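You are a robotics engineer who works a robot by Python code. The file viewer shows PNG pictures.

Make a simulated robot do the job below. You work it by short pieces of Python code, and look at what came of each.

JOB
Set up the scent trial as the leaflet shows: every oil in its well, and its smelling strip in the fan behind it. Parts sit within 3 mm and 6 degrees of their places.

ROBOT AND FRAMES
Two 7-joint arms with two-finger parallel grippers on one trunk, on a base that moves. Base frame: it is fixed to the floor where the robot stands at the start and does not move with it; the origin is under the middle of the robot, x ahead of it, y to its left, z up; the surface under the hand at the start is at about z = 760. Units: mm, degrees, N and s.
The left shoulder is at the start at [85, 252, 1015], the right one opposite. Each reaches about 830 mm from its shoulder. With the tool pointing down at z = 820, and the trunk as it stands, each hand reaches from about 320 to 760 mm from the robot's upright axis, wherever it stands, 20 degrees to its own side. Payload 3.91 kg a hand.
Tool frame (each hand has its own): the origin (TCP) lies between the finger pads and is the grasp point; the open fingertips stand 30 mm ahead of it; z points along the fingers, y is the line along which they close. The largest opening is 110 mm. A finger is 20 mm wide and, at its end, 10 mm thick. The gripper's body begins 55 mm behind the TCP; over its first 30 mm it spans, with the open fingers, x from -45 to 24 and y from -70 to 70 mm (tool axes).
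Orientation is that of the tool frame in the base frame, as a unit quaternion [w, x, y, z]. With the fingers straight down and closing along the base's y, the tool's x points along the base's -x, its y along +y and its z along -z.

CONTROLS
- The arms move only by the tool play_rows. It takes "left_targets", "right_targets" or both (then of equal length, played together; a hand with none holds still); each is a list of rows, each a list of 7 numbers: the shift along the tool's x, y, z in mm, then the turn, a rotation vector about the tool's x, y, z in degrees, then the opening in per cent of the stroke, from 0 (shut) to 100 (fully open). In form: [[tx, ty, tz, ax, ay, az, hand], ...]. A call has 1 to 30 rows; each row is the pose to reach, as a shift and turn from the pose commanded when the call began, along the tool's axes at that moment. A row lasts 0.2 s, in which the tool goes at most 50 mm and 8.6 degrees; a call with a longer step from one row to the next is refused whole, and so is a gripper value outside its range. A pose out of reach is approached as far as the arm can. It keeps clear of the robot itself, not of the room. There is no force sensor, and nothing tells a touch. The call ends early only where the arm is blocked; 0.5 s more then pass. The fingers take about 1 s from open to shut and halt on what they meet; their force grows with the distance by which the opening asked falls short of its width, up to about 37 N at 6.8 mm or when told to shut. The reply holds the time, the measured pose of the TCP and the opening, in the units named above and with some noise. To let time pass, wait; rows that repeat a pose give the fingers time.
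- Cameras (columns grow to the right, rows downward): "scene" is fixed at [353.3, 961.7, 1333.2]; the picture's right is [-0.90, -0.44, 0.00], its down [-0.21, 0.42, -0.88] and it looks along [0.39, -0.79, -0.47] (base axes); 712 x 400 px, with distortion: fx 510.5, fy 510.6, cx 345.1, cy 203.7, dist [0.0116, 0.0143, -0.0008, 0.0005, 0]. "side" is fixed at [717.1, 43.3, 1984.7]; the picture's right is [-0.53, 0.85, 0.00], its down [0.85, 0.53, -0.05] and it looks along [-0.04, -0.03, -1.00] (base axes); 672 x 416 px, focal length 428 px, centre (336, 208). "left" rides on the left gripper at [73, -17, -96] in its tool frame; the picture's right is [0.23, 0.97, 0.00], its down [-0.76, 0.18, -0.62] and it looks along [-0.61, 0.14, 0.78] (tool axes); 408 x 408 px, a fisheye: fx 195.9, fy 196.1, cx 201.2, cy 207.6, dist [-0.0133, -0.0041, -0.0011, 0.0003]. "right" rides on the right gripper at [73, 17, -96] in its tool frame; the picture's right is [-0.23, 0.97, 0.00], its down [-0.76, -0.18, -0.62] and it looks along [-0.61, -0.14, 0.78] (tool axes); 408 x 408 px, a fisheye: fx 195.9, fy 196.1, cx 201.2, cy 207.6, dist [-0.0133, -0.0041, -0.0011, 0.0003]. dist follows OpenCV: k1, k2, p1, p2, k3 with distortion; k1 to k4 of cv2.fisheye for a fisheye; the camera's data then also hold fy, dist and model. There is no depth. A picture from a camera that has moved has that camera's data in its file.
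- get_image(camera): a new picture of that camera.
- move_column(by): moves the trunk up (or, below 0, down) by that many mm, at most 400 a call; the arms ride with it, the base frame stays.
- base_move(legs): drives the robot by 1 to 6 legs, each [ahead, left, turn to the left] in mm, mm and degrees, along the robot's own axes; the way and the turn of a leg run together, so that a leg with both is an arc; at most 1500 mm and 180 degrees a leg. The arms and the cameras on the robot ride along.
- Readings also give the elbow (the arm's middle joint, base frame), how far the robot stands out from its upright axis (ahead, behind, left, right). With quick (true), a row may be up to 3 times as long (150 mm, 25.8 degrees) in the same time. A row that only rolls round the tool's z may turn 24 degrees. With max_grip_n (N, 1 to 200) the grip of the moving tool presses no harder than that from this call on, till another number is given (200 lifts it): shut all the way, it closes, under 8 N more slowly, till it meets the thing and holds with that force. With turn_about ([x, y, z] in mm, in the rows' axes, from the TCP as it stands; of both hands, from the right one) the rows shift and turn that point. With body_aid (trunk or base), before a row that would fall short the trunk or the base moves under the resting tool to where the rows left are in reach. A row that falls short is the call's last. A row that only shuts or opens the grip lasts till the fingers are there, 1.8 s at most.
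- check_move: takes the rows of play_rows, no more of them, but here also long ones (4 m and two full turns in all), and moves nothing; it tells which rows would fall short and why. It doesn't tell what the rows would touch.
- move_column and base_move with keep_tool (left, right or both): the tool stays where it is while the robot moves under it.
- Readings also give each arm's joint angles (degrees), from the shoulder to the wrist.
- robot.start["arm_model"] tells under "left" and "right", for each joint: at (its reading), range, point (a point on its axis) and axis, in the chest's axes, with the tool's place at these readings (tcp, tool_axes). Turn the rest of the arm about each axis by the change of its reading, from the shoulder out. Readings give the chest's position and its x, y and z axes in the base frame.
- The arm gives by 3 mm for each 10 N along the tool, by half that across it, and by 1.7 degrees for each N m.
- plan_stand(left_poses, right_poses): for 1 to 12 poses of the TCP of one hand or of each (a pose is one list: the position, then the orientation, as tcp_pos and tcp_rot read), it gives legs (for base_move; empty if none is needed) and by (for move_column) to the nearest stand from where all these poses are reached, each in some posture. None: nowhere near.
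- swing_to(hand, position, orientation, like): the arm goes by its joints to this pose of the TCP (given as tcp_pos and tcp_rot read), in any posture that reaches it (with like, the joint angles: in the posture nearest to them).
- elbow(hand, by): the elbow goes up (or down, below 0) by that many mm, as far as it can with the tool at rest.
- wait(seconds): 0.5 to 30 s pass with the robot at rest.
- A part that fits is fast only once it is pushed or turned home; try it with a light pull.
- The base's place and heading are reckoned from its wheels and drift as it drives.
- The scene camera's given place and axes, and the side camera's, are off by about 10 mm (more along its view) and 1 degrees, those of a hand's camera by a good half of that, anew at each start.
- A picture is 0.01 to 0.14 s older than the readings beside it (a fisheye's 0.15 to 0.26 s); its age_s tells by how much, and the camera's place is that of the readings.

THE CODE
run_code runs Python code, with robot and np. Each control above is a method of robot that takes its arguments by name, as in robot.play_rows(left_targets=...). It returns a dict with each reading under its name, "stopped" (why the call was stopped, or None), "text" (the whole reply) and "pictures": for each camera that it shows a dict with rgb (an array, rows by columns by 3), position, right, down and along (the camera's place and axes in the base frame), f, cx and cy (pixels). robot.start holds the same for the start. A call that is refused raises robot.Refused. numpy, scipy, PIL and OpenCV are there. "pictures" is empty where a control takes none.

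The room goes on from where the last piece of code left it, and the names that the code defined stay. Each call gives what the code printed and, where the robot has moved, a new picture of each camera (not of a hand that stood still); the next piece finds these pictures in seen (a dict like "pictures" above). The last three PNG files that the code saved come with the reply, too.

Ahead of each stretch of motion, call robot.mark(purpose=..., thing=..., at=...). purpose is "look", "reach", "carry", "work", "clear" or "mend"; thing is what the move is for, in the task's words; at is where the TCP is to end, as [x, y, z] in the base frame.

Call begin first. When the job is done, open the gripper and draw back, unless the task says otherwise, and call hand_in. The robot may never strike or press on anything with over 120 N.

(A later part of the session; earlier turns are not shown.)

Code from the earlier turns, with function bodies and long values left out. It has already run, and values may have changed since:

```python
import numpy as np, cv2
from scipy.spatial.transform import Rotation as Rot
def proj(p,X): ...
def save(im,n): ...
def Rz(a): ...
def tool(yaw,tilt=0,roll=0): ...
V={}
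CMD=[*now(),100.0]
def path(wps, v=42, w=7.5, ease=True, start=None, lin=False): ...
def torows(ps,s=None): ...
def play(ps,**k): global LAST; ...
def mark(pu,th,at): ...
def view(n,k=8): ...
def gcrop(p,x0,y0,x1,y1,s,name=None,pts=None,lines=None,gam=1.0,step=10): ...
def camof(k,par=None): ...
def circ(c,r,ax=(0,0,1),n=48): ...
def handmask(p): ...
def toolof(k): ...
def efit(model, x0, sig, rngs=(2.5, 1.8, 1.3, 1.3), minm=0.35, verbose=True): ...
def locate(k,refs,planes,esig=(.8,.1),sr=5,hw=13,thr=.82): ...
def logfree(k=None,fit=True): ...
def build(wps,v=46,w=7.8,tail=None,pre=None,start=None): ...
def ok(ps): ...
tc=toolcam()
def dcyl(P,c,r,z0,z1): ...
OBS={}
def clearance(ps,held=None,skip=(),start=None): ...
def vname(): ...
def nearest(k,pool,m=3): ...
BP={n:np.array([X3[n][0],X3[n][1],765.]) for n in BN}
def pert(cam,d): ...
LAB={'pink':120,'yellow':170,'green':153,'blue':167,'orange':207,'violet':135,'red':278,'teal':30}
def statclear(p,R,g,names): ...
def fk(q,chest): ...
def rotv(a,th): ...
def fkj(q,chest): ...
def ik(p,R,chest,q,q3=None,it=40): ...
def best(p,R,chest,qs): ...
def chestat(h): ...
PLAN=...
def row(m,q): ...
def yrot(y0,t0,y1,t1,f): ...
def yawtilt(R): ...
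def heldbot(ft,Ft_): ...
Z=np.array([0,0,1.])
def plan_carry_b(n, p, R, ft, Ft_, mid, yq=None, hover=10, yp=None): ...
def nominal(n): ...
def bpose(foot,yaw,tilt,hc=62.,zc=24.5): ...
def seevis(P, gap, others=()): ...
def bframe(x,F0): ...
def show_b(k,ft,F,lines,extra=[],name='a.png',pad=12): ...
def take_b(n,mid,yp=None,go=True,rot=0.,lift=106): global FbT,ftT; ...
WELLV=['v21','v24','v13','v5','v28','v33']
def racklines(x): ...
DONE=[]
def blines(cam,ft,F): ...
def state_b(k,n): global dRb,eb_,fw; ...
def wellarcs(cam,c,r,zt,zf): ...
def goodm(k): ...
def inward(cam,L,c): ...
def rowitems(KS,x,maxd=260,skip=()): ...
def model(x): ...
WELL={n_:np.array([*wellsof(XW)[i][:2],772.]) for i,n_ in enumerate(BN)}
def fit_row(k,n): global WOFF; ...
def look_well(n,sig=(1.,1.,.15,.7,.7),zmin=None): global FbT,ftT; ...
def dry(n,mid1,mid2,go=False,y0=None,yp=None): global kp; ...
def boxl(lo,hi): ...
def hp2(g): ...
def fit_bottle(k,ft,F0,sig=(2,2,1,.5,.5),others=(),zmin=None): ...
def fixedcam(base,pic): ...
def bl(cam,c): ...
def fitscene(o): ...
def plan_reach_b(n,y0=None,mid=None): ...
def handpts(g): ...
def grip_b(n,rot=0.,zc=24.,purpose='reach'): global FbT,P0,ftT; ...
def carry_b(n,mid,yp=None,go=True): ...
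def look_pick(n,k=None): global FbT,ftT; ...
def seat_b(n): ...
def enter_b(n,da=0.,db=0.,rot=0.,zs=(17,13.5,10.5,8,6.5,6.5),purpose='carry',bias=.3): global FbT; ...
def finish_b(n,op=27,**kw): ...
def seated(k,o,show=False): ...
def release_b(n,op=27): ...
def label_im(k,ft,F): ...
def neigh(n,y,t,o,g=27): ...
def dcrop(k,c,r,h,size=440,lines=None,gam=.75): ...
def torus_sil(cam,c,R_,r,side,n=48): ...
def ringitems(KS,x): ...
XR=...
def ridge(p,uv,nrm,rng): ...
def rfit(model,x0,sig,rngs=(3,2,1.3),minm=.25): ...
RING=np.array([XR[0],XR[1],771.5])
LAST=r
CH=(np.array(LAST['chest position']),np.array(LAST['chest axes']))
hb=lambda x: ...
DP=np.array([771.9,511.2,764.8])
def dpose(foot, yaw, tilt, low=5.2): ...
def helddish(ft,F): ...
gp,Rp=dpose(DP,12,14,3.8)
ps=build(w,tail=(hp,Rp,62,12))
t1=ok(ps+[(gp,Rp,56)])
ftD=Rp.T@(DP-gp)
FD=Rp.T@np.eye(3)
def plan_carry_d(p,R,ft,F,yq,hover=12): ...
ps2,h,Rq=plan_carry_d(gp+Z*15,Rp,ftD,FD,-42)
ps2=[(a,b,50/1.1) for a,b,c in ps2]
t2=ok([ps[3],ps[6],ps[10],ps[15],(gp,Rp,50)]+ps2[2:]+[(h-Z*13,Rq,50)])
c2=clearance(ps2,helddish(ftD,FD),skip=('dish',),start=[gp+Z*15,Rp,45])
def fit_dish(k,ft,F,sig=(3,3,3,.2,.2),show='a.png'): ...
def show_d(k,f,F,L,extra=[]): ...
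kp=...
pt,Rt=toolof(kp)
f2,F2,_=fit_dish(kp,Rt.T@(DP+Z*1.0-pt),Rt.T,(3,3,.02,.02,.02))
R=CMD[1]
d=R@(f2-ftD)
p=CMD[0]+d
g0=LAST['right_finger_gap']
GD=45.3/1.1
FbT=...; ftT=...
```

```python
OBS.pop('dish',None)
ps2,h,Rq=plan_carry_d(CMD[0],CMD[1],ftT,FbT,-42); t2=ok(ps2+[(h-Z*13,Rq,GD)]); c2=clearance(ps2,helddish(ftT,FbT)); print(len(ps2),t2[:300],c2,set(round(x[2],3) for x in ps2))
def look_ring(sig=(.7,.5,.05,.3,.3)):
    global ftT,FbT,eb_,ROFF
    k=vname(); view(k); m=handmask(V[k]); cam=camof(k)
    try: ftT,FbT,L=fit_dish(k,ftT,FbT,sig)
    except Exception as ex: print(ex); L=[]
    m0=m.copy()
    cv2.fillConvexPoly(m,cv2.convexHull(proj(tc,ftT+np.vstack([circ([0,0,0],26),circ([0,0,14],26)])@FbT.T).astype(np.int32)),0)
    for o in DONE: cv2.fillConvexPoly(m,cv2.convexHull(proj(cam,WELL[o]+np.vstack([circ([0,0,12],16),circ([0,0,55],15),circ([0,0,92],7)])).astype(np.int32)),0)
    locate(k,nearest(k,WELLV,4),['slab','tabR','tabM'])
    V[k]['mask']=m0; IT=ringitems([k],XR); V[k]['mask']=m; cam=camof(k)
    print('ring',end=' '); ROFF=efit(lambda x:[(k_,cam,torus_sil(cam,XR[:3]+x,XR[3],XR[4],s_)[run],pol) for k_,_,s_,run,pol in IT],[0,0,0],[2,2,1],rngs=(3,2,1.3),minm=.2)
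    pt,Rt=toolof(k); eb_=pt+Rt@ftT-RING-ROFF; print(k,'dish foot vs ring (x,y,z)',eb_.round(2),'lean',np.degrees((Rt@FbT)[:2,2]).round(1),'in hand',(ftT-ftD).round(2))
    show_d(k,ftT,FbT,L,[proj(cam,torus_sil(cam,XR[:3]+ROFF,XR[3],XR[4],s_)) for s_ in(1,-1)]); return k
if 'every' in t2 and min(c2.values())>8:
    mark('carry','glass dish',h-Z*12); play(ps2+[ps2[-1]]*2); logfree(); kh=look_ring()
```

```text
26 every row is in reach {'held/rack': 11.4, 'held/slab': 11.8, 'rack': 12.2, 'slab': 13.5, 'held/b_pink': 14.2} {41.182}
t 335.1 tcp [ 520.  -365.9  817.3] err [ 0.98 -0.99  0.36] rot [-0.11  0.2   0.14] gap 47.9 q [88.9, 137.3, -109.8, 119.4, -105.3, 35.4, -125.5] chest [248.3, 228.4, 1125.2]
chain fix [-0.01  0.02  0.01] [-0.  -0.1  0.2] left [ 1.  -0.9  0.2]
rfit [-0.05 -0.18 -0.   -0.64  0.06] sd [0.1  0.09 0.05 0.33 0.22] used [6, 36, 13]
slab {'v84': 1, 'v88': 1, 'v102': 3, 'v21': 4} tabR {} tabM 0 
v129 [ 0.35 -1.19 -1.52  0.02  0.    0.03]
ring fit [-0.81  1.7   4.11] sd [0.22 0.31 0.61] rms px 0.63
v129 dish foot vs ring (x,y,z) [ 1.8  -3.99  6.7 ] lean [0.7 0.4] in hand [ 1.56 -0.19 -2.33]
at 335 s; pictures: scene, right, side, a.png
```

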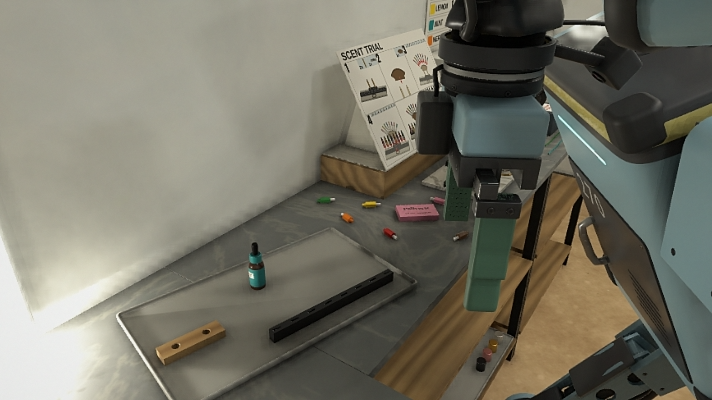

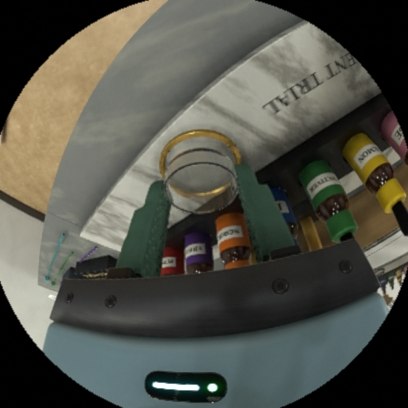

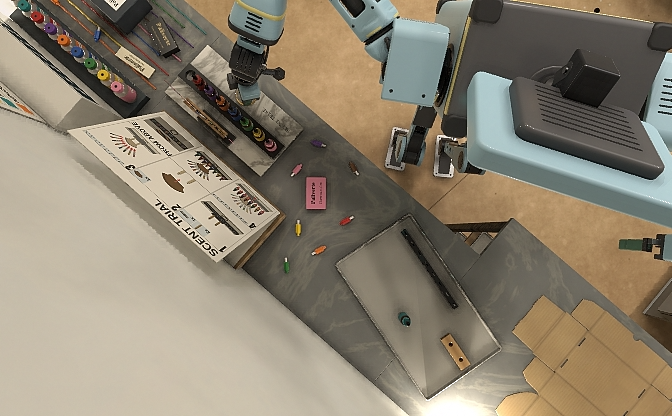

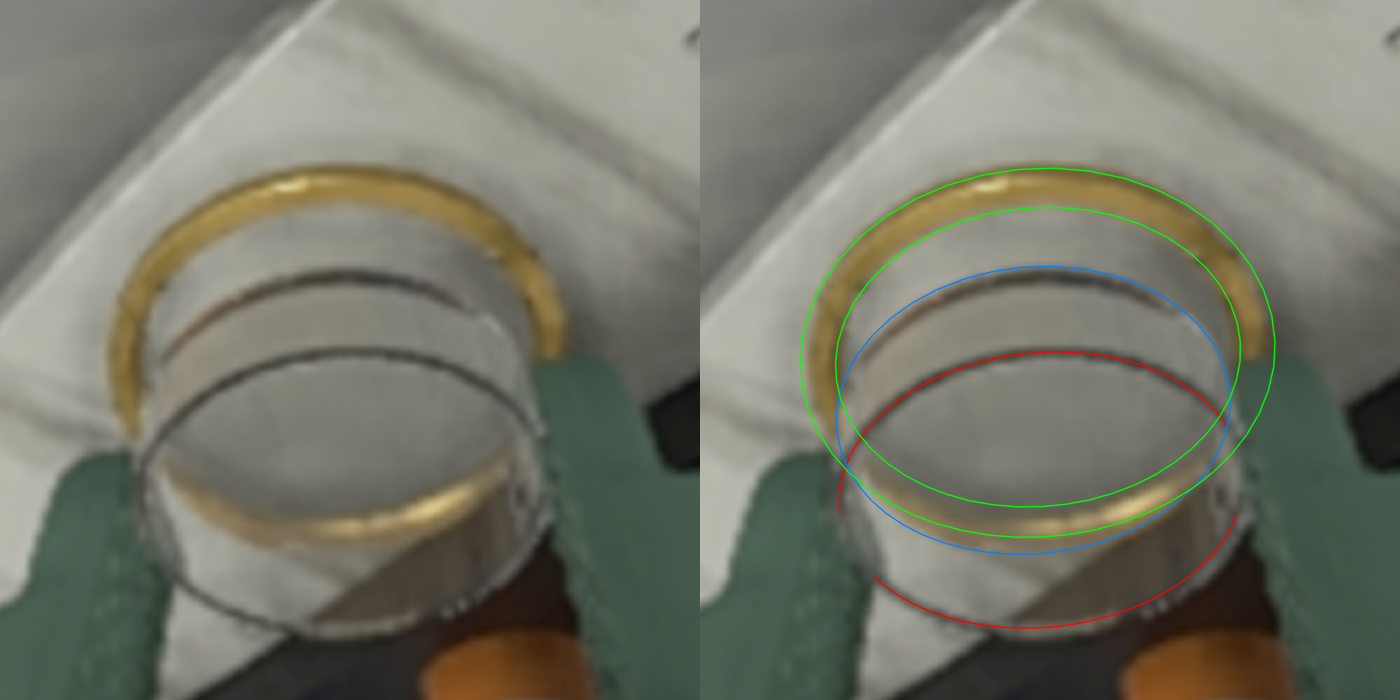

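```python
def ring_only(k,zs=.8):
    global eb_,ROFF
    cam=camof(k); t=np.linspace(0,2*np.pi,97); it=[]; m=np.ones((408,408),np.uint8)
    cv2.fillConvexPoly(m,cv2.convexHull(proj(tc,ftT+np.vstack([circ([0,0,0],25.5),circ([0,0,14],25.5)])@FbT.T).astype(np.int32)),0); pt,Rt=toolof(k)
    for side in(1,-1):
        L=torus_sil(cam,XR[:3],XR[3],XR[4],side,97); uv=proj(cam,L); u=uv.round().astype(int); g=(cv2.erode(m,np.ones((3,3)))[u[:,1],u[:,0]]>0)&seevis((L-pt)@Rt,V[k]['gap'])
        tg=np.gradient(uv,axis=0); nn=np.c_[-tg[:,1],tg[:,0]]; sg=np.sign(np.median((nn*(uv-proj(cam,XR[:3]))).sum(1)))*side
        it+=[(side,r_,np.array([-.6,-.3,1.])*sg) for r_ in np.split(np.arange(97),np.where(np.diff(g))[0]+1) if g[r_[0]] and len(r_)>=4]
    print('ring',[len(i[1]) for i in it],end=' '); ROFF=efit(lambda x:[(k,cam,torus_sil(cam,XR[:3]+x,XR[3],XR[4],s_,97)[r_],pol) for s_,r_,pol in it],[0,0,0],[2,2,zs],rngs=(3,2,1.3),minm=.2)
    eb_=pt+Rt@ftT-RING-ROFF; print(k,'dish foot vs ring (x,y,z)',eb_.round(2))
    show_d(k,ftT,FbT,[],[proj(cam,torus_sil(cam,XR[:3]+ROFF,XR[3],XR[4],s_,97)[r_]) for s_,r_,_ in it])
locate(kh,['v105','v111','v114','v120','v99'],['slab','tabR']); ring_only(kh)
```

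```text
slab {'v105': 8, 'v111': 8, 'v114': 8, 'v120': 8, 'v99': 3} tabR {'v105': 1, 'v99': 1} 
v129 [ 0.21 -0.78 -1.14 -0.    0.02  0.09]
ring [49, 44] fit [ 0.7  -0.02 -0.69] sd [0.14 0.17 0.37] rms px 0.29
v129 dish foot vs ring (x,y,z) [ 0.2  -1.85 11.88]
at 335 s; pictures: a.png
```

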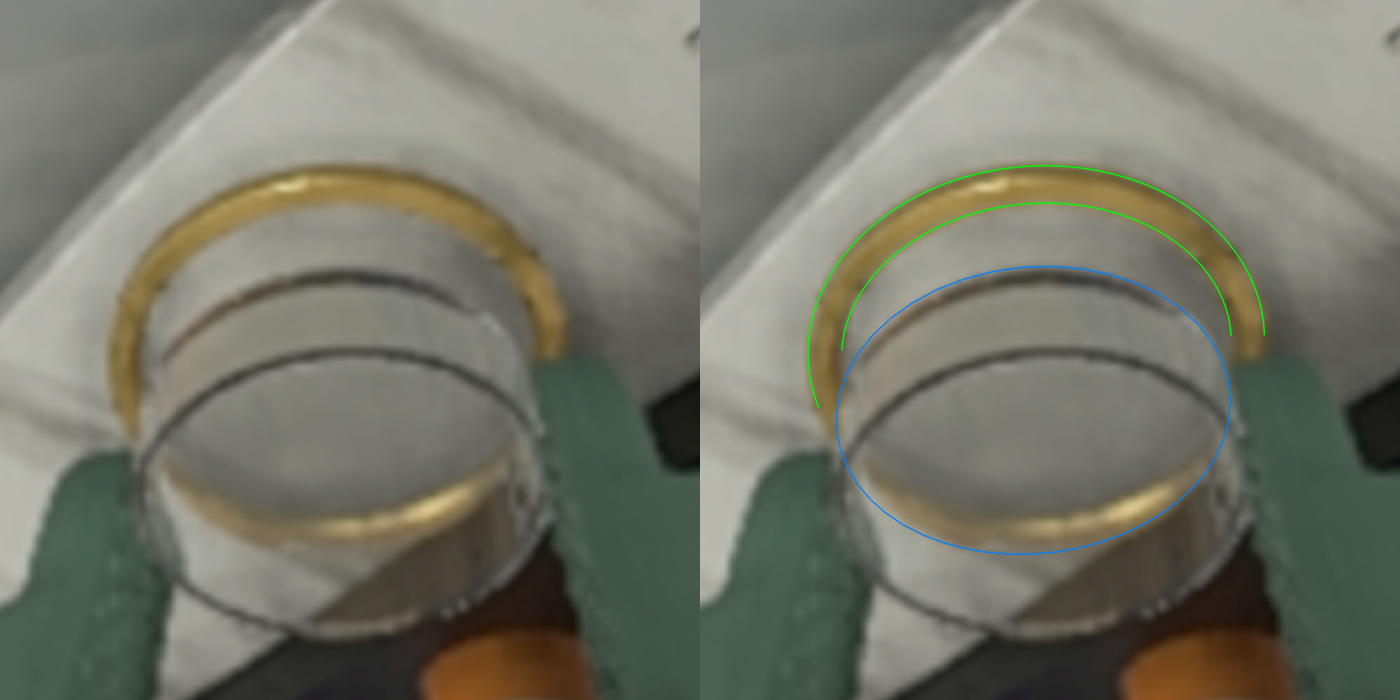

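```python
R=CMD[1]; p=CMD[0]+[-.5,2.05,0]; z0=eb_[2]
mark('carry','glass dish',p-Z*(z0-1.3))
play([(p-Z*(z0-z),R,GD) for z in(10,6.5,3.8,1.3,1.3,1.3)])
k=vname(); view(k); m=handmask(V[k]); cam=camof(k)
ftT,FbT,L=fit_dish(k,ftT,FbT,(.7,.5,.05,.5,.5)); print('in hand',(ftT-ftD).round(2))
cv2.fillConvexPoly(m,cv2.convexHull(proj(tc,ftT+np.vstack([circ([0,0,0],26),circ([0,0,14],26)])@FbT.T).astype(np.int32)),0)
for o in DONE: cv2.fillConvexPoly(m,cv2.convexHull(proj(cam,WELL[o]+np.vstack([circ([0,0,12],16),circ([0,0,55],15),circ([0,0,92],7)])).astype(np.int32)),0)
locate(k,[kh,'v105','v111','v114','v120'],['slab','tabR']); ring_only(k,.5)
```

```text
t 336.4 tcp [ 519.  -362.1  806.9] err [0.59 0.76 0.39] rot [-0.03  0.07  0.17] gap 47.9 q [90.6, 136.7, -111.4, 119.3, -107.6, 35.6, -124.0] chest [248.2, 228.6, 1124.7]
rfit [-0.2  -0.17 -0.01 -0.74  0.69] sd [0.1  0.08 0.05 0.3  0.24] used [12, 36, 15]
in hand [ 1.92 -0.42 -2.42]
slab {'v129': 8, 'v105': 6, 'v111': 6, 'v114': 6, 'v120': 6} tabR {'v129': 5, 'v105': 2} 
v130 [ 0.66 -1.73  0.11 -0.09 -0.    0.04]
ring [41] fit [ 1.62 -1.18 -2.81] sd [0.22 0.33 0.63] rms px 0.38
v130 dish foot vs ring (x,y,z) [-1.59  2.02  5.01]
at 336 s; pictures: scene, right, side, a.png
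```

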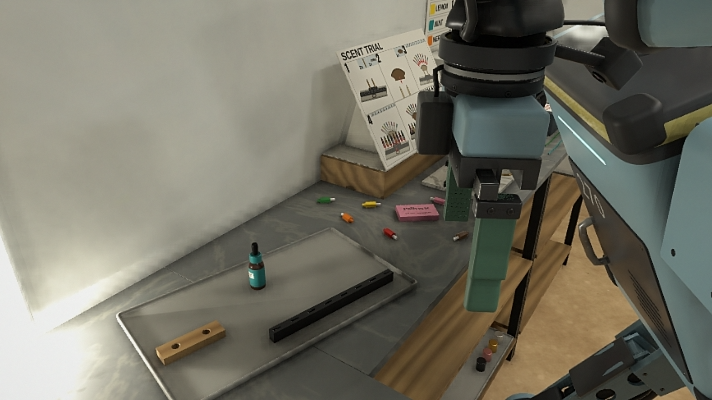

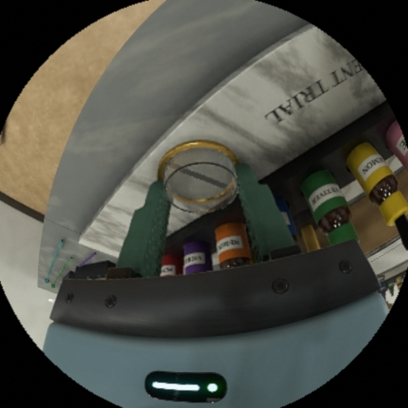

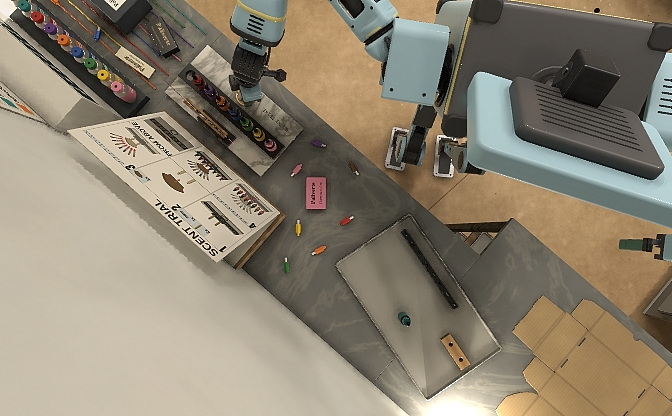

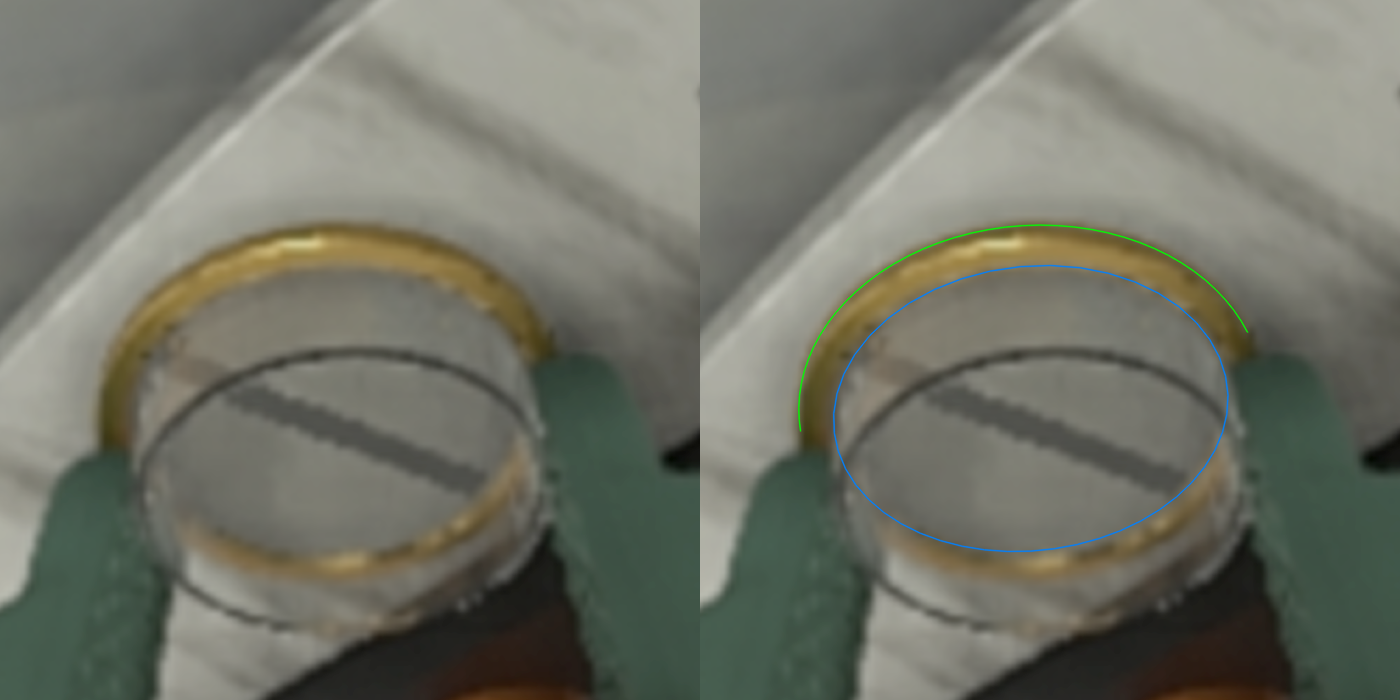

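```python
R=CMD[1]; p=CMD[0]; t=p+Z*32+R[:,0]*[1,1,0]*4
mark('clear','glass dish',t)
play([(p,R,55/1.1),(p+Z*1,R,57/1.1)]+path([(t,R,57)],v=16,start=[p+Z*1,R,57/1.1])+[(t,R,57/1.1)])
k=vname(); view(k); m=handmask(V[k]); cam=camof(k); m0=m.copy()
cv2.fillConvexPoly(m,cv2.convexHull(proj(cam,RING+np.vstack([circ([0,0,0],27),circ([0,0,15],27)])).astype(np.int32)),0)
for o in DONE: cv2.fillConvexPoly(m,cv2.convexHull(proj(cam,WELL[o]+np.vstack([circ([0,0,12],16),circ([0,0,55],15),circ([0,0,92],7)])).astype(np.int32)),0)
locate(k,[kh,'v105','v111','v114','v120'],['slab','tabR']); cam=camof(k); pt,Rt=toolof(k)
f,F,L=fit_dish(k,Rt.T@(RING-pt),Rt.T,(2,2,2,2,2)); print('dish vs ring',(pt+Rt@f-RING).round(2),'lean',np.degrees((Rt@F)[:2,2]).round(1))
B=(145,95,255,205); save(np.hstack([gcrop(V[k],*B,6.3,gam=.75),gcrop(V[k],*B,6.3,gam=.75,lines=[(proj(cam,circ(RING+[0,0,15.3],24.1)),(255,0,0))]+[proj(cam,torus_sil(cam,XR[:3],XR[3],XR[4],1))])]),'a.png')
OBS['dish']=lambda P:dcyl(P,RING,25.5,771,787.5)
```

```text
t 338.5 tcp [ 516.6 -359.3  838.6] err [1.   1.03 0.08] rot [-0.18  0.08  0.13] gap 57.2 q [87.1, 140.4, -106.3, 122.3, -102.9, 36.8, -126.9] chest [248.4, 228.4, 1124.7]
slab {'v129': 6, 'v105': 5, 'v111': 7, 'v114': 8, 'v120': 8} tabR {'v129': 3, 'v114': 1, 'v120': 1} 
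v131 [ 0.52 -0.8  -1.02 -0.06  0.01  0.12]
rfit [ 1.5  -0.12  1.03 -0.87 -0.45] sd [0.19 0.24 0.35 0.33 0.36] used [76]
dish vs ring [ 1.58 -0.27  1.03] lean [-0.4  0.9]
at 339 s; pictures: scene, right, side, a.png
```

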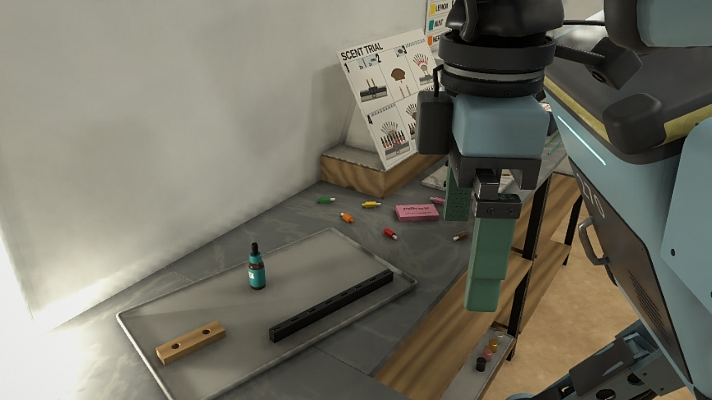

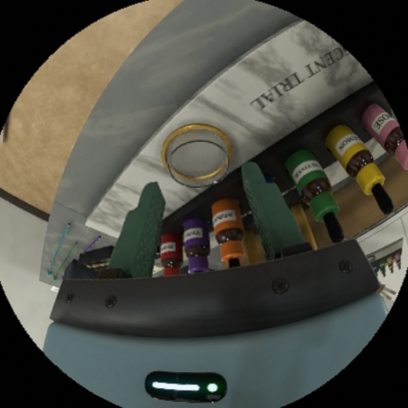

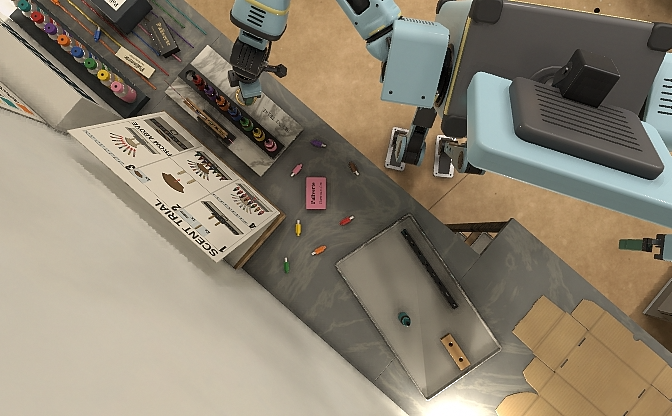

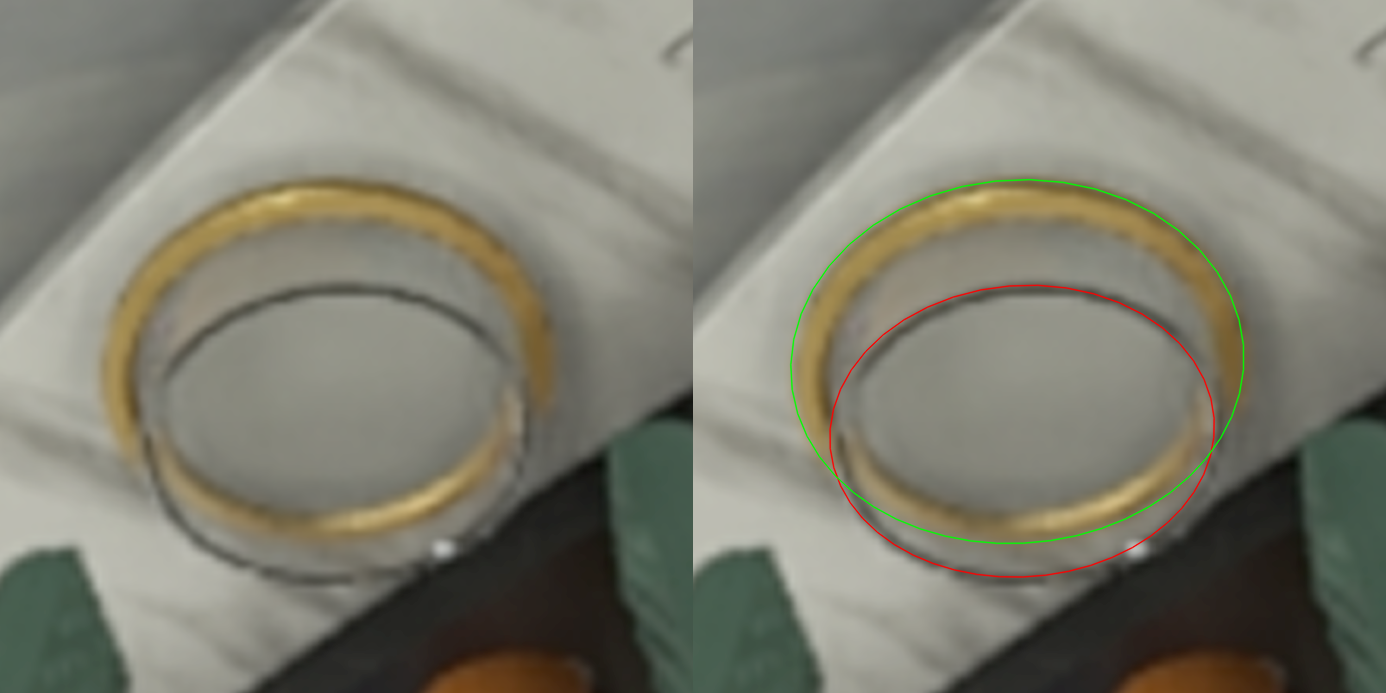

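```python
n='teal'; LAB[n]=32
def reach_teal(yq,t):
    PLAN[n]=(yq,t); yp=yq+360-(170-LAB[n]); gp,Rp=bpose(BP[n],yp,t); ya,ta=yawtilt(CMD[1])
    w=[(np.array([530,-270,858.]),tool(ya-5,8),45),(np.array([572,-186,880.]),tool(ya-14,2),36),(np.array([650,-110,895.]),tool(ya-24,3),34),(np.array([740,60,905.]),tool((ya+2*yp)/3,6),34),(gp+[-22,-62,58],Rp,34),(gp+Z*44,Rp,34)]
    return build(w,tail=(gp,Rp,34,15)),gp,Rp,yp
def carry_teal(p,R,ft,F,yp,start=None):
    Rq=Rz(170)@F.T; h=WELL[n]+Z*22-Rq@ft; y1,t1=yawtilt(Rq); y1-=360; y0,t0=yawtilt(R); w=[]
    for f,q in[(.03,[BP[n][0]-12,BP[n][1]-30,806]),(.25,[760,130,812]),(.5,[680,-70,812]),(.68,[572,-184,808]),(.78,[535,-280,806]),(.93,[512,-440,806]),(1,[522,-520,808])]:
        Ri=yrot(y0,t0,y1,t1,f); w.append((np.array(q)-Ri@ft,Ri))
    w.append((h+Z*12,Rq)); return build(w,tail=(h,Rq,None,8),start=start),h,Rq
for yq,t in[(-320,8),(-335,8),(-305,10)]:
    ps,gp,Rp,yp=reach_teal(yq,t); ft=Rp.T@(BP[n]-gp); F=Rp.T@Rz(LAB[n]); st=[gp+Z*24,Rp,0]
    ps2,h,Rq=carry_teal(gp+Z*24,Rp,ft,F,yp,st)
    print(yq,t,yp,len(ps),ok(ps)[:200],clearance(ps))
    print('  ',len(ps2),ok(ps[2::3]+[ps[-1]]+ps2[1::2]+[ps2[-1],(h-Z*24,Rq,0)])[:400],clearance(ps2,heldbot(ft,F),skip=('b_teal',),start=st),clearance([(h-Z*24,Rq,27/1.1),(h+Z*25,Rq,27/1.1)],skip=('b_teal',),start=[h,Rq,20]))
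```

```text
-320 8 -98 22 every row is in reach {'b_teal': 4.5, 'dish': 21.2, 'b_pink': 21.3, 'b_green': 25.3, 'b_blue': 25.5}
   33 right hand would fall short: row 17, 18, 19, 20, 21 (row 17: joint 7 at its end (1 is at the shoulder); short by 16.0 mm and 88.0 degrees; another posture of the arm reaches the last pose; with body_aid the robot looks for a place from which the rows are in reach) {'held/rack': 9.2, 'held/b_red': 15.1, 'b_red': 16.2, 'held/dish': 18.5, 'held/slab': 22.3} {'b_red': 9.4, 's_teal': 26.9, 'rack': 40.4, 's_red': 49.2, 'b_violet': 50.8}
-335 8 -113 22 every row is in reach {'b_teal': 4.5, 'dish': 21.2, 'b_pink': 21.3, 'b_green': 25.3, 'b_blue': 25.5}
   33 right hand would fall short: row 16, 17, 18, 19, 20, 21, 22, 23, 24, 25, 26 (row 16: joint 7 at its end (1 is at the shoulder); short by 14.0 mm and 82.0 degrees; another posture of the arm reaches the last pose; with body_aid the robot looks for a place from which the rows are in reach) {'held/rack': 9.2, 'b_red': 13.8, 'held/b_red': 15.1, 'held/dish': 18.5, 'held/slab': 22.3} {'b_red': 5.6, 's_teal': 30.3, 'rack': 40.4, 'b_violet': 47.9, 's_red': 48.7}
-305 10 -83 22 every row is in reach {'b_teal': 4.3, 'dish': 21.2, 'b_pink': 21.2, 'b_green': 25.3, 'b_blue': 25.5}
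   33 right hand would fall short: row 18, 19, 20 (row 18: joint 4 at its end (1 is at the shoulder); short by 36.0 mm and 193.0 degrees; another posture of the arm reaches the last pose; with body_aid the robot looks for a place from which the rows are in reach) {'held/rack': 9.2, 'held/b_red': 15.1, 's_pink': 17.3, 'held/dish': 18.5, 'b_red': 20.5} {'b_red': 14.8, 's_teal': 31.4, 'rack': 40.0, 's_red': 49.3, 'slab': 53.1}
at 339 s; pictures: scene, side
```

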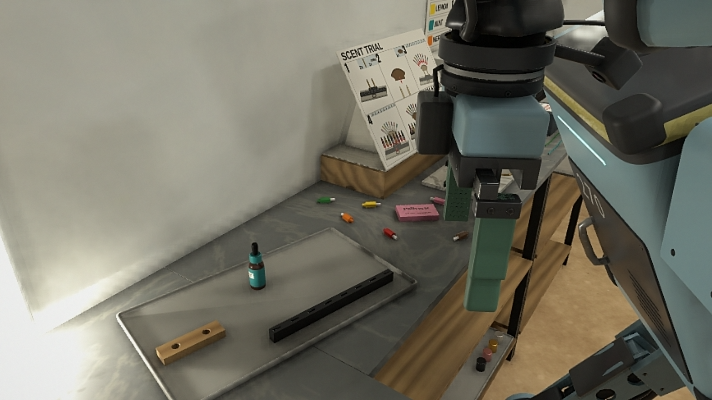

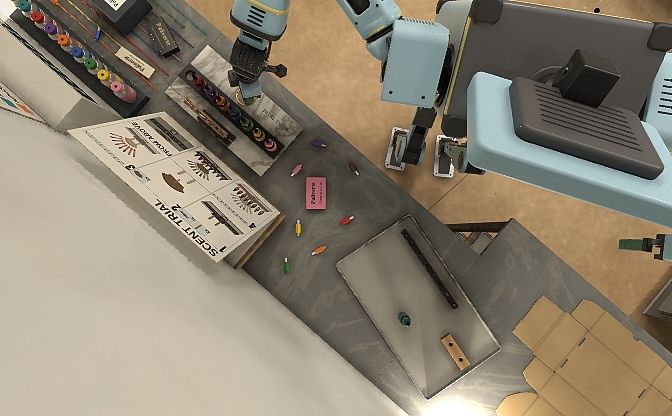

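```python
CH=(np.array(LAST['chest position']),np.array(LAST['chest axes']))
def trace(ps,q=None,every=3):
    q=np.array(LAST['right_joint angles'] if q is None else q,float); out=[]
    for a,b,c in ps:
        q3=q[2]+np.clip(-92-q[2],-3,3); q,e_,el=ik(a,b,CH,q,q3); out.append(np.r_[a[:2],q,e_])
    out=np.array(out); print(out[list(range(0,len(out),every))+[-1]].round().astype(int)); return q
ps,gp,Rp,yp=reach_teal(-320,8); q=trace(ps,every=6); ft=Rp.T@(BP[n]-gp); F=Rp.T@Rz(LAB[n]); st=[gp+Z*24,Rp,0]
ps2,h,Rq=carry_teal(gp+Z*24,Rp,ft,F,yp,st); trace(ps2,q,2)
```

```text
[[ 517 -337   80  139 -103  126 -103   35 -120    0]
 [ 643 -119  113  107  -92  135  -97   85  -64    0]
 [ 760  117  118   55  -92  109  -94   94  -19    0]
 [ 830  345  116    9  -92   52  -93   94  -17    0]
 [ 830  345  112    9  -92   50  -96   91  -18    0]]
[[ 823  326  116   14  -92   60  -92   94  -10    0]
 [ 802  264  116   27  -92   77  -90   95   10    0]
 [ 786  207  117   38  -92   89  -88   94   26    0]
 [ 770  152  117   48  -92   99  -87   93   41    0]
 [ 751   95  116   59  -92  107  -86   91   53    0]
 [ 731   37  116   71  -92  114  -85   90   64    0]
 [ 710  -19  116   83  -92  119  -85   88   72    0]
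 [ 683  -71  115   94  -92  123  -85   87   80    0]
 [ 644 -115  114  107  -92  129  -85   84   88    0]
 [ 597 -156  111  120  -92  133  -85   80   94    0]
 [ 562 -209  106  132  -92  132  -83   75   95    0]
 [ 536 -277   92  139  -92  124  -75   63   91    0]
 [ 520 -348   46  138  -92  112  -21   34   55    0]
 [ 511 -422  -10  130  -92   97   58   59    6    0]
 [ 515 -505  -30  117  -92   75   72   76   23    0]
 [ 556 -534  -16  114  -92   62   58   71   40    0]
 [ 556 -534   -9  113  -92   61   52   67   43    0]
 [ 556 -534   -9  113  -92   61   52   67   43    0]]
at 339 s; pictures: none, as the robot has not moved
```

```python
def torows_u(ps):
    rows=np.array(torows(ps),float); prev=np.zeros(3)
    for r_ in rows:
        v=r_[3:6]; a=np.linalg.norm(v)
        if a>1e-6:
            c=[v/a*(a+360*j) for j in(-1,0,1)]; r_[3:6]=min(c,key=lambda x:np.linalg.norm(x-prev))
        prev=r_[3:6].copy()
    return rows.tolist()
def oku(ps):
    try: return robot.check_move(right_targets=torows_u(ps))['text']
    except robot.Refused as e_: return 'REF '+str(e_)
seq=ps[2::3]+[ps[-1]]+ps2[1::2]+[ps2[-1],(h-Z*24,Rq,0)]; print(len(seq),np.round(torows_u(seq))[14:22].tolist()); print(oku(seq))
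```

```text
26 [[58.0, 355.0, -78.0, 31.0, 2.0, 156.0, 0.0], [49.0, 298.0, -75.0, 34.0, 1.0, 171.0, 0.0], [56.0, 237.0, -75.0, 37.0, -1.0, 186.0, 0.0], [58.0, 175.0, -73.0, 40.0, -2.0, 201.0, 0.0], [40.0, 109.0, -67.0, 43.0, -4.0, 216.0, 0.0], [9.0, 44.0, -58.0, 46.0, -6.0, 231.0, 0.0], [-28.0, -19.0, -48.0, 49.0, -9.0, 246.0, 0.0], [-76.0, -79.0, -36.0, 52.0, -13.0, 260.0, 0.0]]
every row is in reach
at 339 s; pictures: scene, side
```

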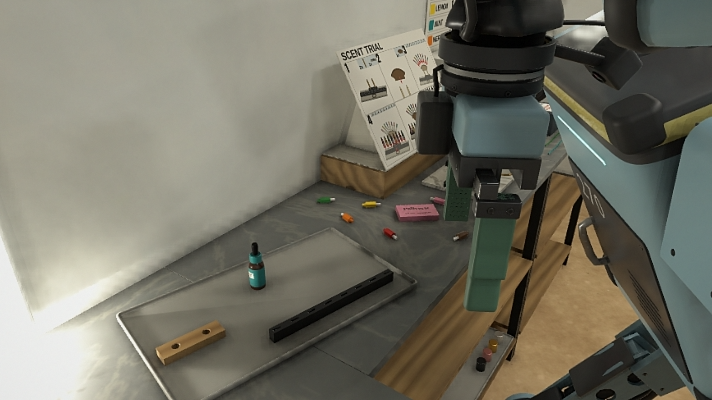

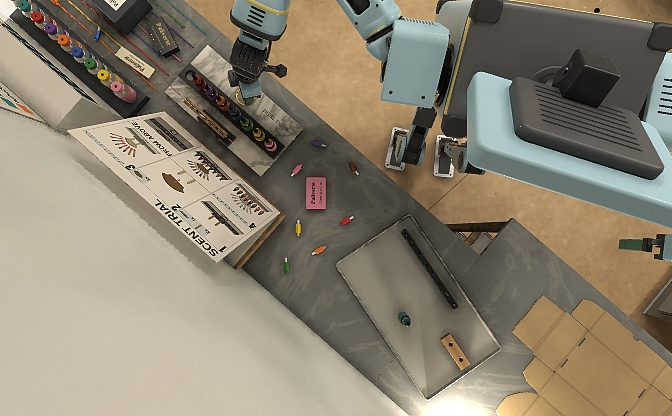

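```python
ps,gp,Rp,yp=reach_teal(-320,8); t_=ok(ps); print(t_)
if 'every' in t_:
    mark('reach','teal oil bottle',gp); play(ps+[ps[-1]]); kp=look_pick(n)
```

```text
every row is in reach
t 343.4 tcp [829.8 344.9 851.5] err [-0.65 -0.08  0.46] rot [-0.09 -0.12 -0.01] gap 34.3 q [108.2, 8.0, -82.4, 49.9, -104.5, 95.4, -18.4] chest [248.4, 228.4, 1124.3]
chain fix [-0.01 -0.01  0.01] [-0.3 -0.1 -0.1] left [-0.4  0.   0.5]
fit [-2.61 -1.94  1.11 -0.02 -0.01] sd [0.24 0.2  0.5  0.05 0.04] rms px 0.47
v132 picture height lag 1.9 collar centre in tool [-2.9  -0.17 25.11]
at 343 s; pictures: scene, right, side, a.png
```

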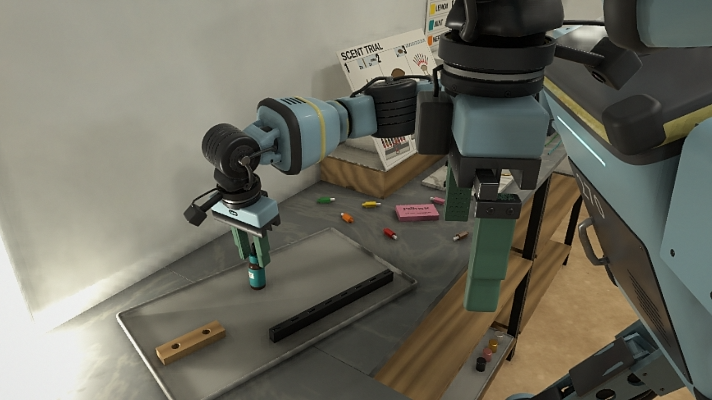

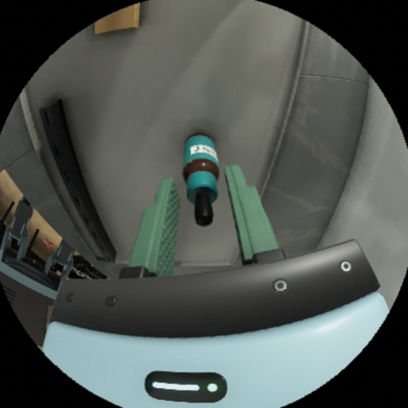

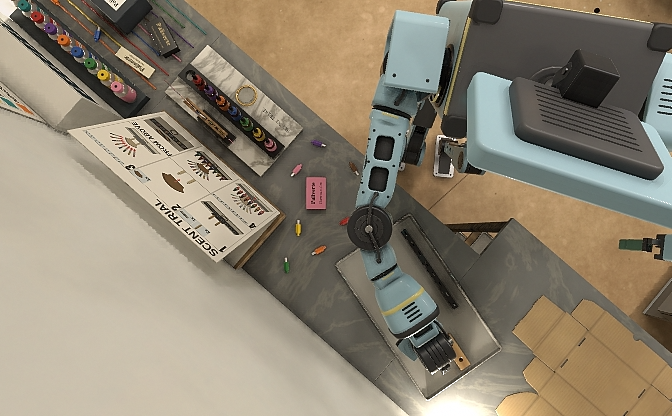

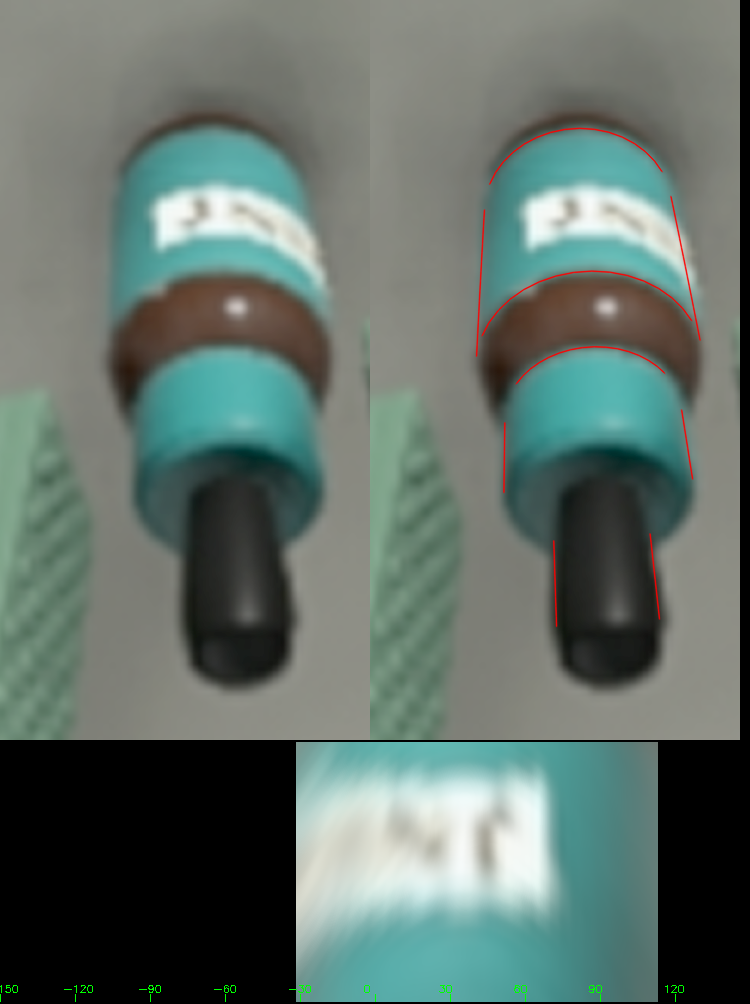

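```python
ftT=ftT+CMD[1].T@(CMD[1][:,0]*[1,1,0])*1.5
if grip_b(n,1):
    ps2,h,Rq=carry_teal(CMD[0],CMD[1],ftT,FbT,yp); idx=list(range(1,len(ps2),2))
    t2=oku([ps2[i] for i in idx]+[ps2[-1],(h-Z*24,Rq,0)]); c2=clearance(ps2,heldbot(ftT,FbT)); print(len(ps2),t2[:300],c2)
    if 'every' in t2 and min(c2.values())>8:
        mark('carry','teal oil bottle',h-Z*22); play(ps2+[ps2[-1]]*2); logfree(); kh=look_well(n,(1,1,.15,.4,.4))
```

```text
t 344.2 tcp [830.4 345.5 851.2] err [0.53 1.88 0.73] rot [-0.01 -0.05  0.  ] gap 19.2 q [108.1, 8.5, -82.4, 50.6, -104.5, 95.5, -18.1] chest [248.4, 228.4, 1124.3]
t 345.2 tcp [829.6 343.3 875.9] err [-0.23 -0.33  1.43] rot [ 0.07 -0.04  0.05] gap 19.2 q [110.1, 9.2, -81.7, 52.1, -103.4, 97.8, -17.6] chest [248.4, 228.4, 1124.3]
fit [ 0.31  0.27  0.   -0.31  0.87] sd [0.08 0.07 0.03 0.15 0.15] rms px 0.41
v133 collar [ 0.2  0.1 24.1] tilt change [-0.3  0.9  0. ]
33 every row is in reach {'held/rack': 9.2, 'held/b_red': 15.1, 'b_red': 15.6, 'held/dish': 18.4, 'held/slab': 22.3}
t 353.4 tcp [ 556.6 -533.9  877.1] err [ 0.28 -0.46 -2.79] rot [-0.04 -0.18  0.22] gap 19.2 q [102.9, 121.9, -102.1, 61.4, -62.0, 71.8, 96.1] chest [248.5, 229.2, 1125.8]
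chain fix [ 0.01 -0.03  0.01] [-0.  -0.1 -0.2] left [ 0.3 -0.4 -2.6]
fit [ 0.13  0.09  0.    0.02 -0.35] sd [0.08 0.07 0.02 0.14 0.15] rms px 0.45
slab {'v96': 11, 'v102': 9, 'v84': 10, 'v108': 14} tabR {'v96': 2, 'v102': 1, 'v108': 1} tabM {} 
v134 [-0.77  0.03  0.42  0.03  0.04 -0.05]
v134 foot vs well (a,b,z) [-0.73 -0.62 19.61] turn needed [-0.03 -0.21 -0.17] collar [ 0.3  0.1 24.1]
few rims
at 353 s; pictures: scene, right, side, a.png
```

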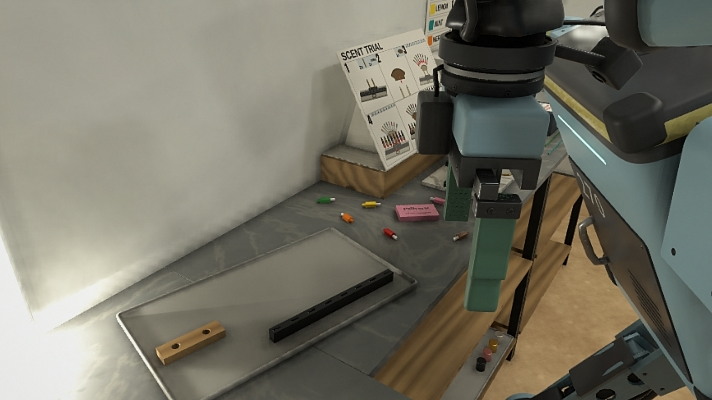

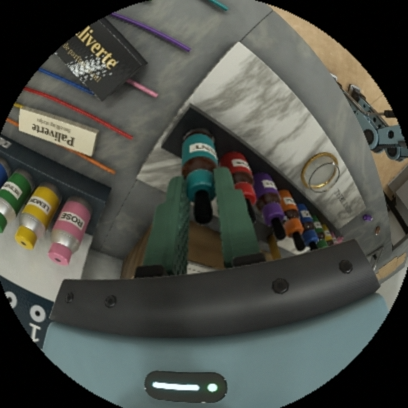

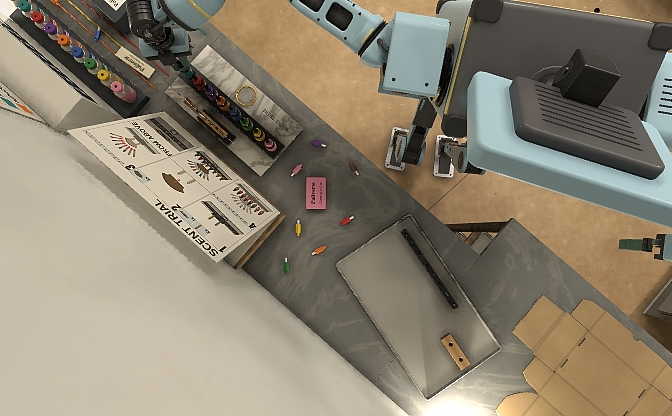

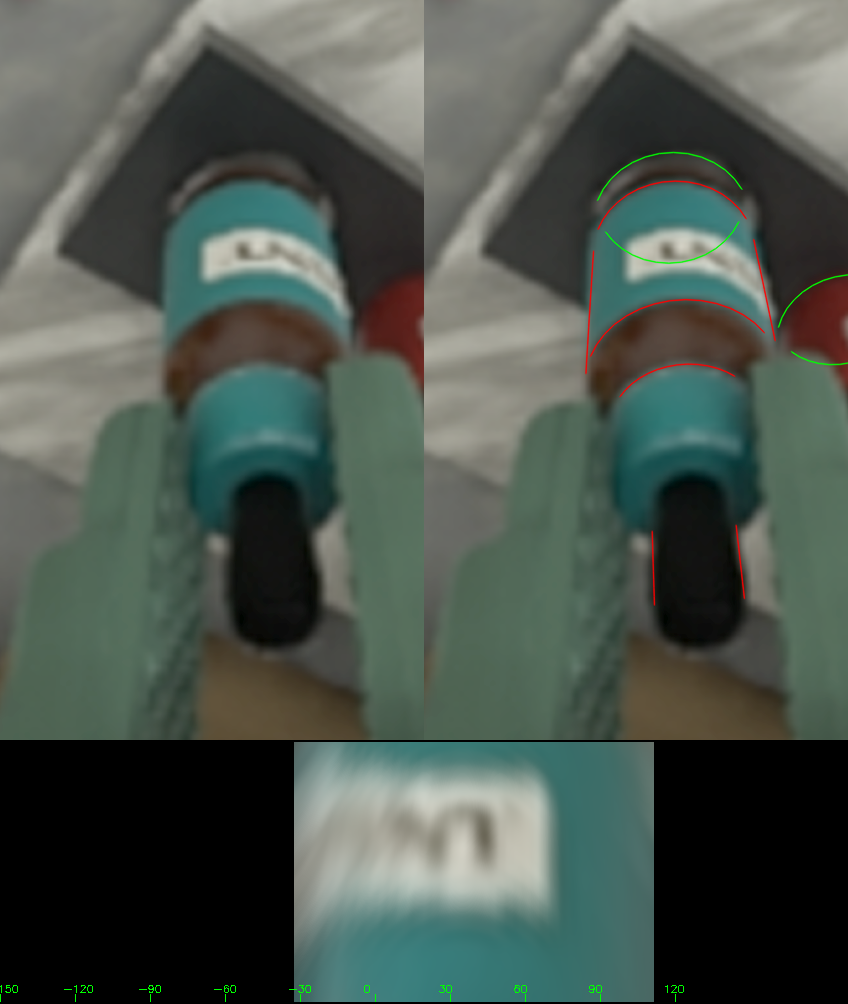

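```python
k=finish_b(n,op=27,bias=.2,zs=(15.5,12,9,6.5,5.3,5.3))
```

```text
t 354.9 tcp [ 557.2 -532.2  864.6] err [ 0.57  0.94 -0.85] rot [ 0.4   0.01 -0.06] gap 19.2 q [104.3, 121.0, -104.8, 60.5, -61.1, 70.5, 95.7] chest [248.5, 229.6, 1125.8]
fit [ 0.02  0.02  0.    0.   -0.  ] sd [0.07 0.06 0.02 0.03 0.03] rms px 0.5
slab {'v96': 10, 'v102': 10, 'v84': 9, 'v108': 16} tabR {'v102': 1, 'v108': 2} tabM {} 
v135 [-0.83 -0.66 -0.35  0.    0.04 -0.04]
v135 foot vs well (a,b,z) [-0.43  1.03  6.29] turn needed [-0.42 -0.16  0.26] collar [ 0.4  0.1 24.1]
few rims
t 355.8 tcp [ 556.6 -533.2  858.6] err [-0.02 -0.05  1.1 ] rot [ 0.7   0.06 -0.01] gap 19.2 q [105.0, 120.3, -106.2, 59.5, -60.5, 70.2, 95.1] chest [248.3, 228.6, 1125.2]
fit [-0.05  0.02  0.    0.   -0.  ] sd [0.07 0.07 0.02 0.03 0.03] rms px 0.47
slab {'v96': 13, 'v102': 12, 'v84': 11, 'v108': 18} tabR {'v96': 1} tabM {} 
v136 [-0.36 -0.11 -0.88  0.    0.03 -0.11]
v136 foot vs well (a,b,z) [-0.5   0.91 -0.15] turn needed [-0.72 -0.2   0.28] collar [ 0.3  0.1 24.1]
few rims
t 358.1 tcp [ 558.1 -532.2  907.1] err [1.46 0.96 0.82] rot [ 0.25 -0.19 -0.03] gap 27.1 q [100.7, 123.0, -96.8, 61.8, -62.7, 75.2, 97.3] chest [248.7, 227.6, 1125.9]
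slab {'v96': 9, 'v108': 1, 'v84': 2} tabR {'v96': 1, 'v102': 1} tabM {} 
v137 [-0.95 -0.08 -1.24 -0.04  0.07  0.02]
fit [ 1.09 -2.08  0.35 -0.01 -0.01] sd [0.45 0.37 1.3  0.04 0.05] rms px 3.23
v137 teal seated foot [-1.1   2.09  0.35]
at 358 s; pictures: scene, right, side, a.png
```

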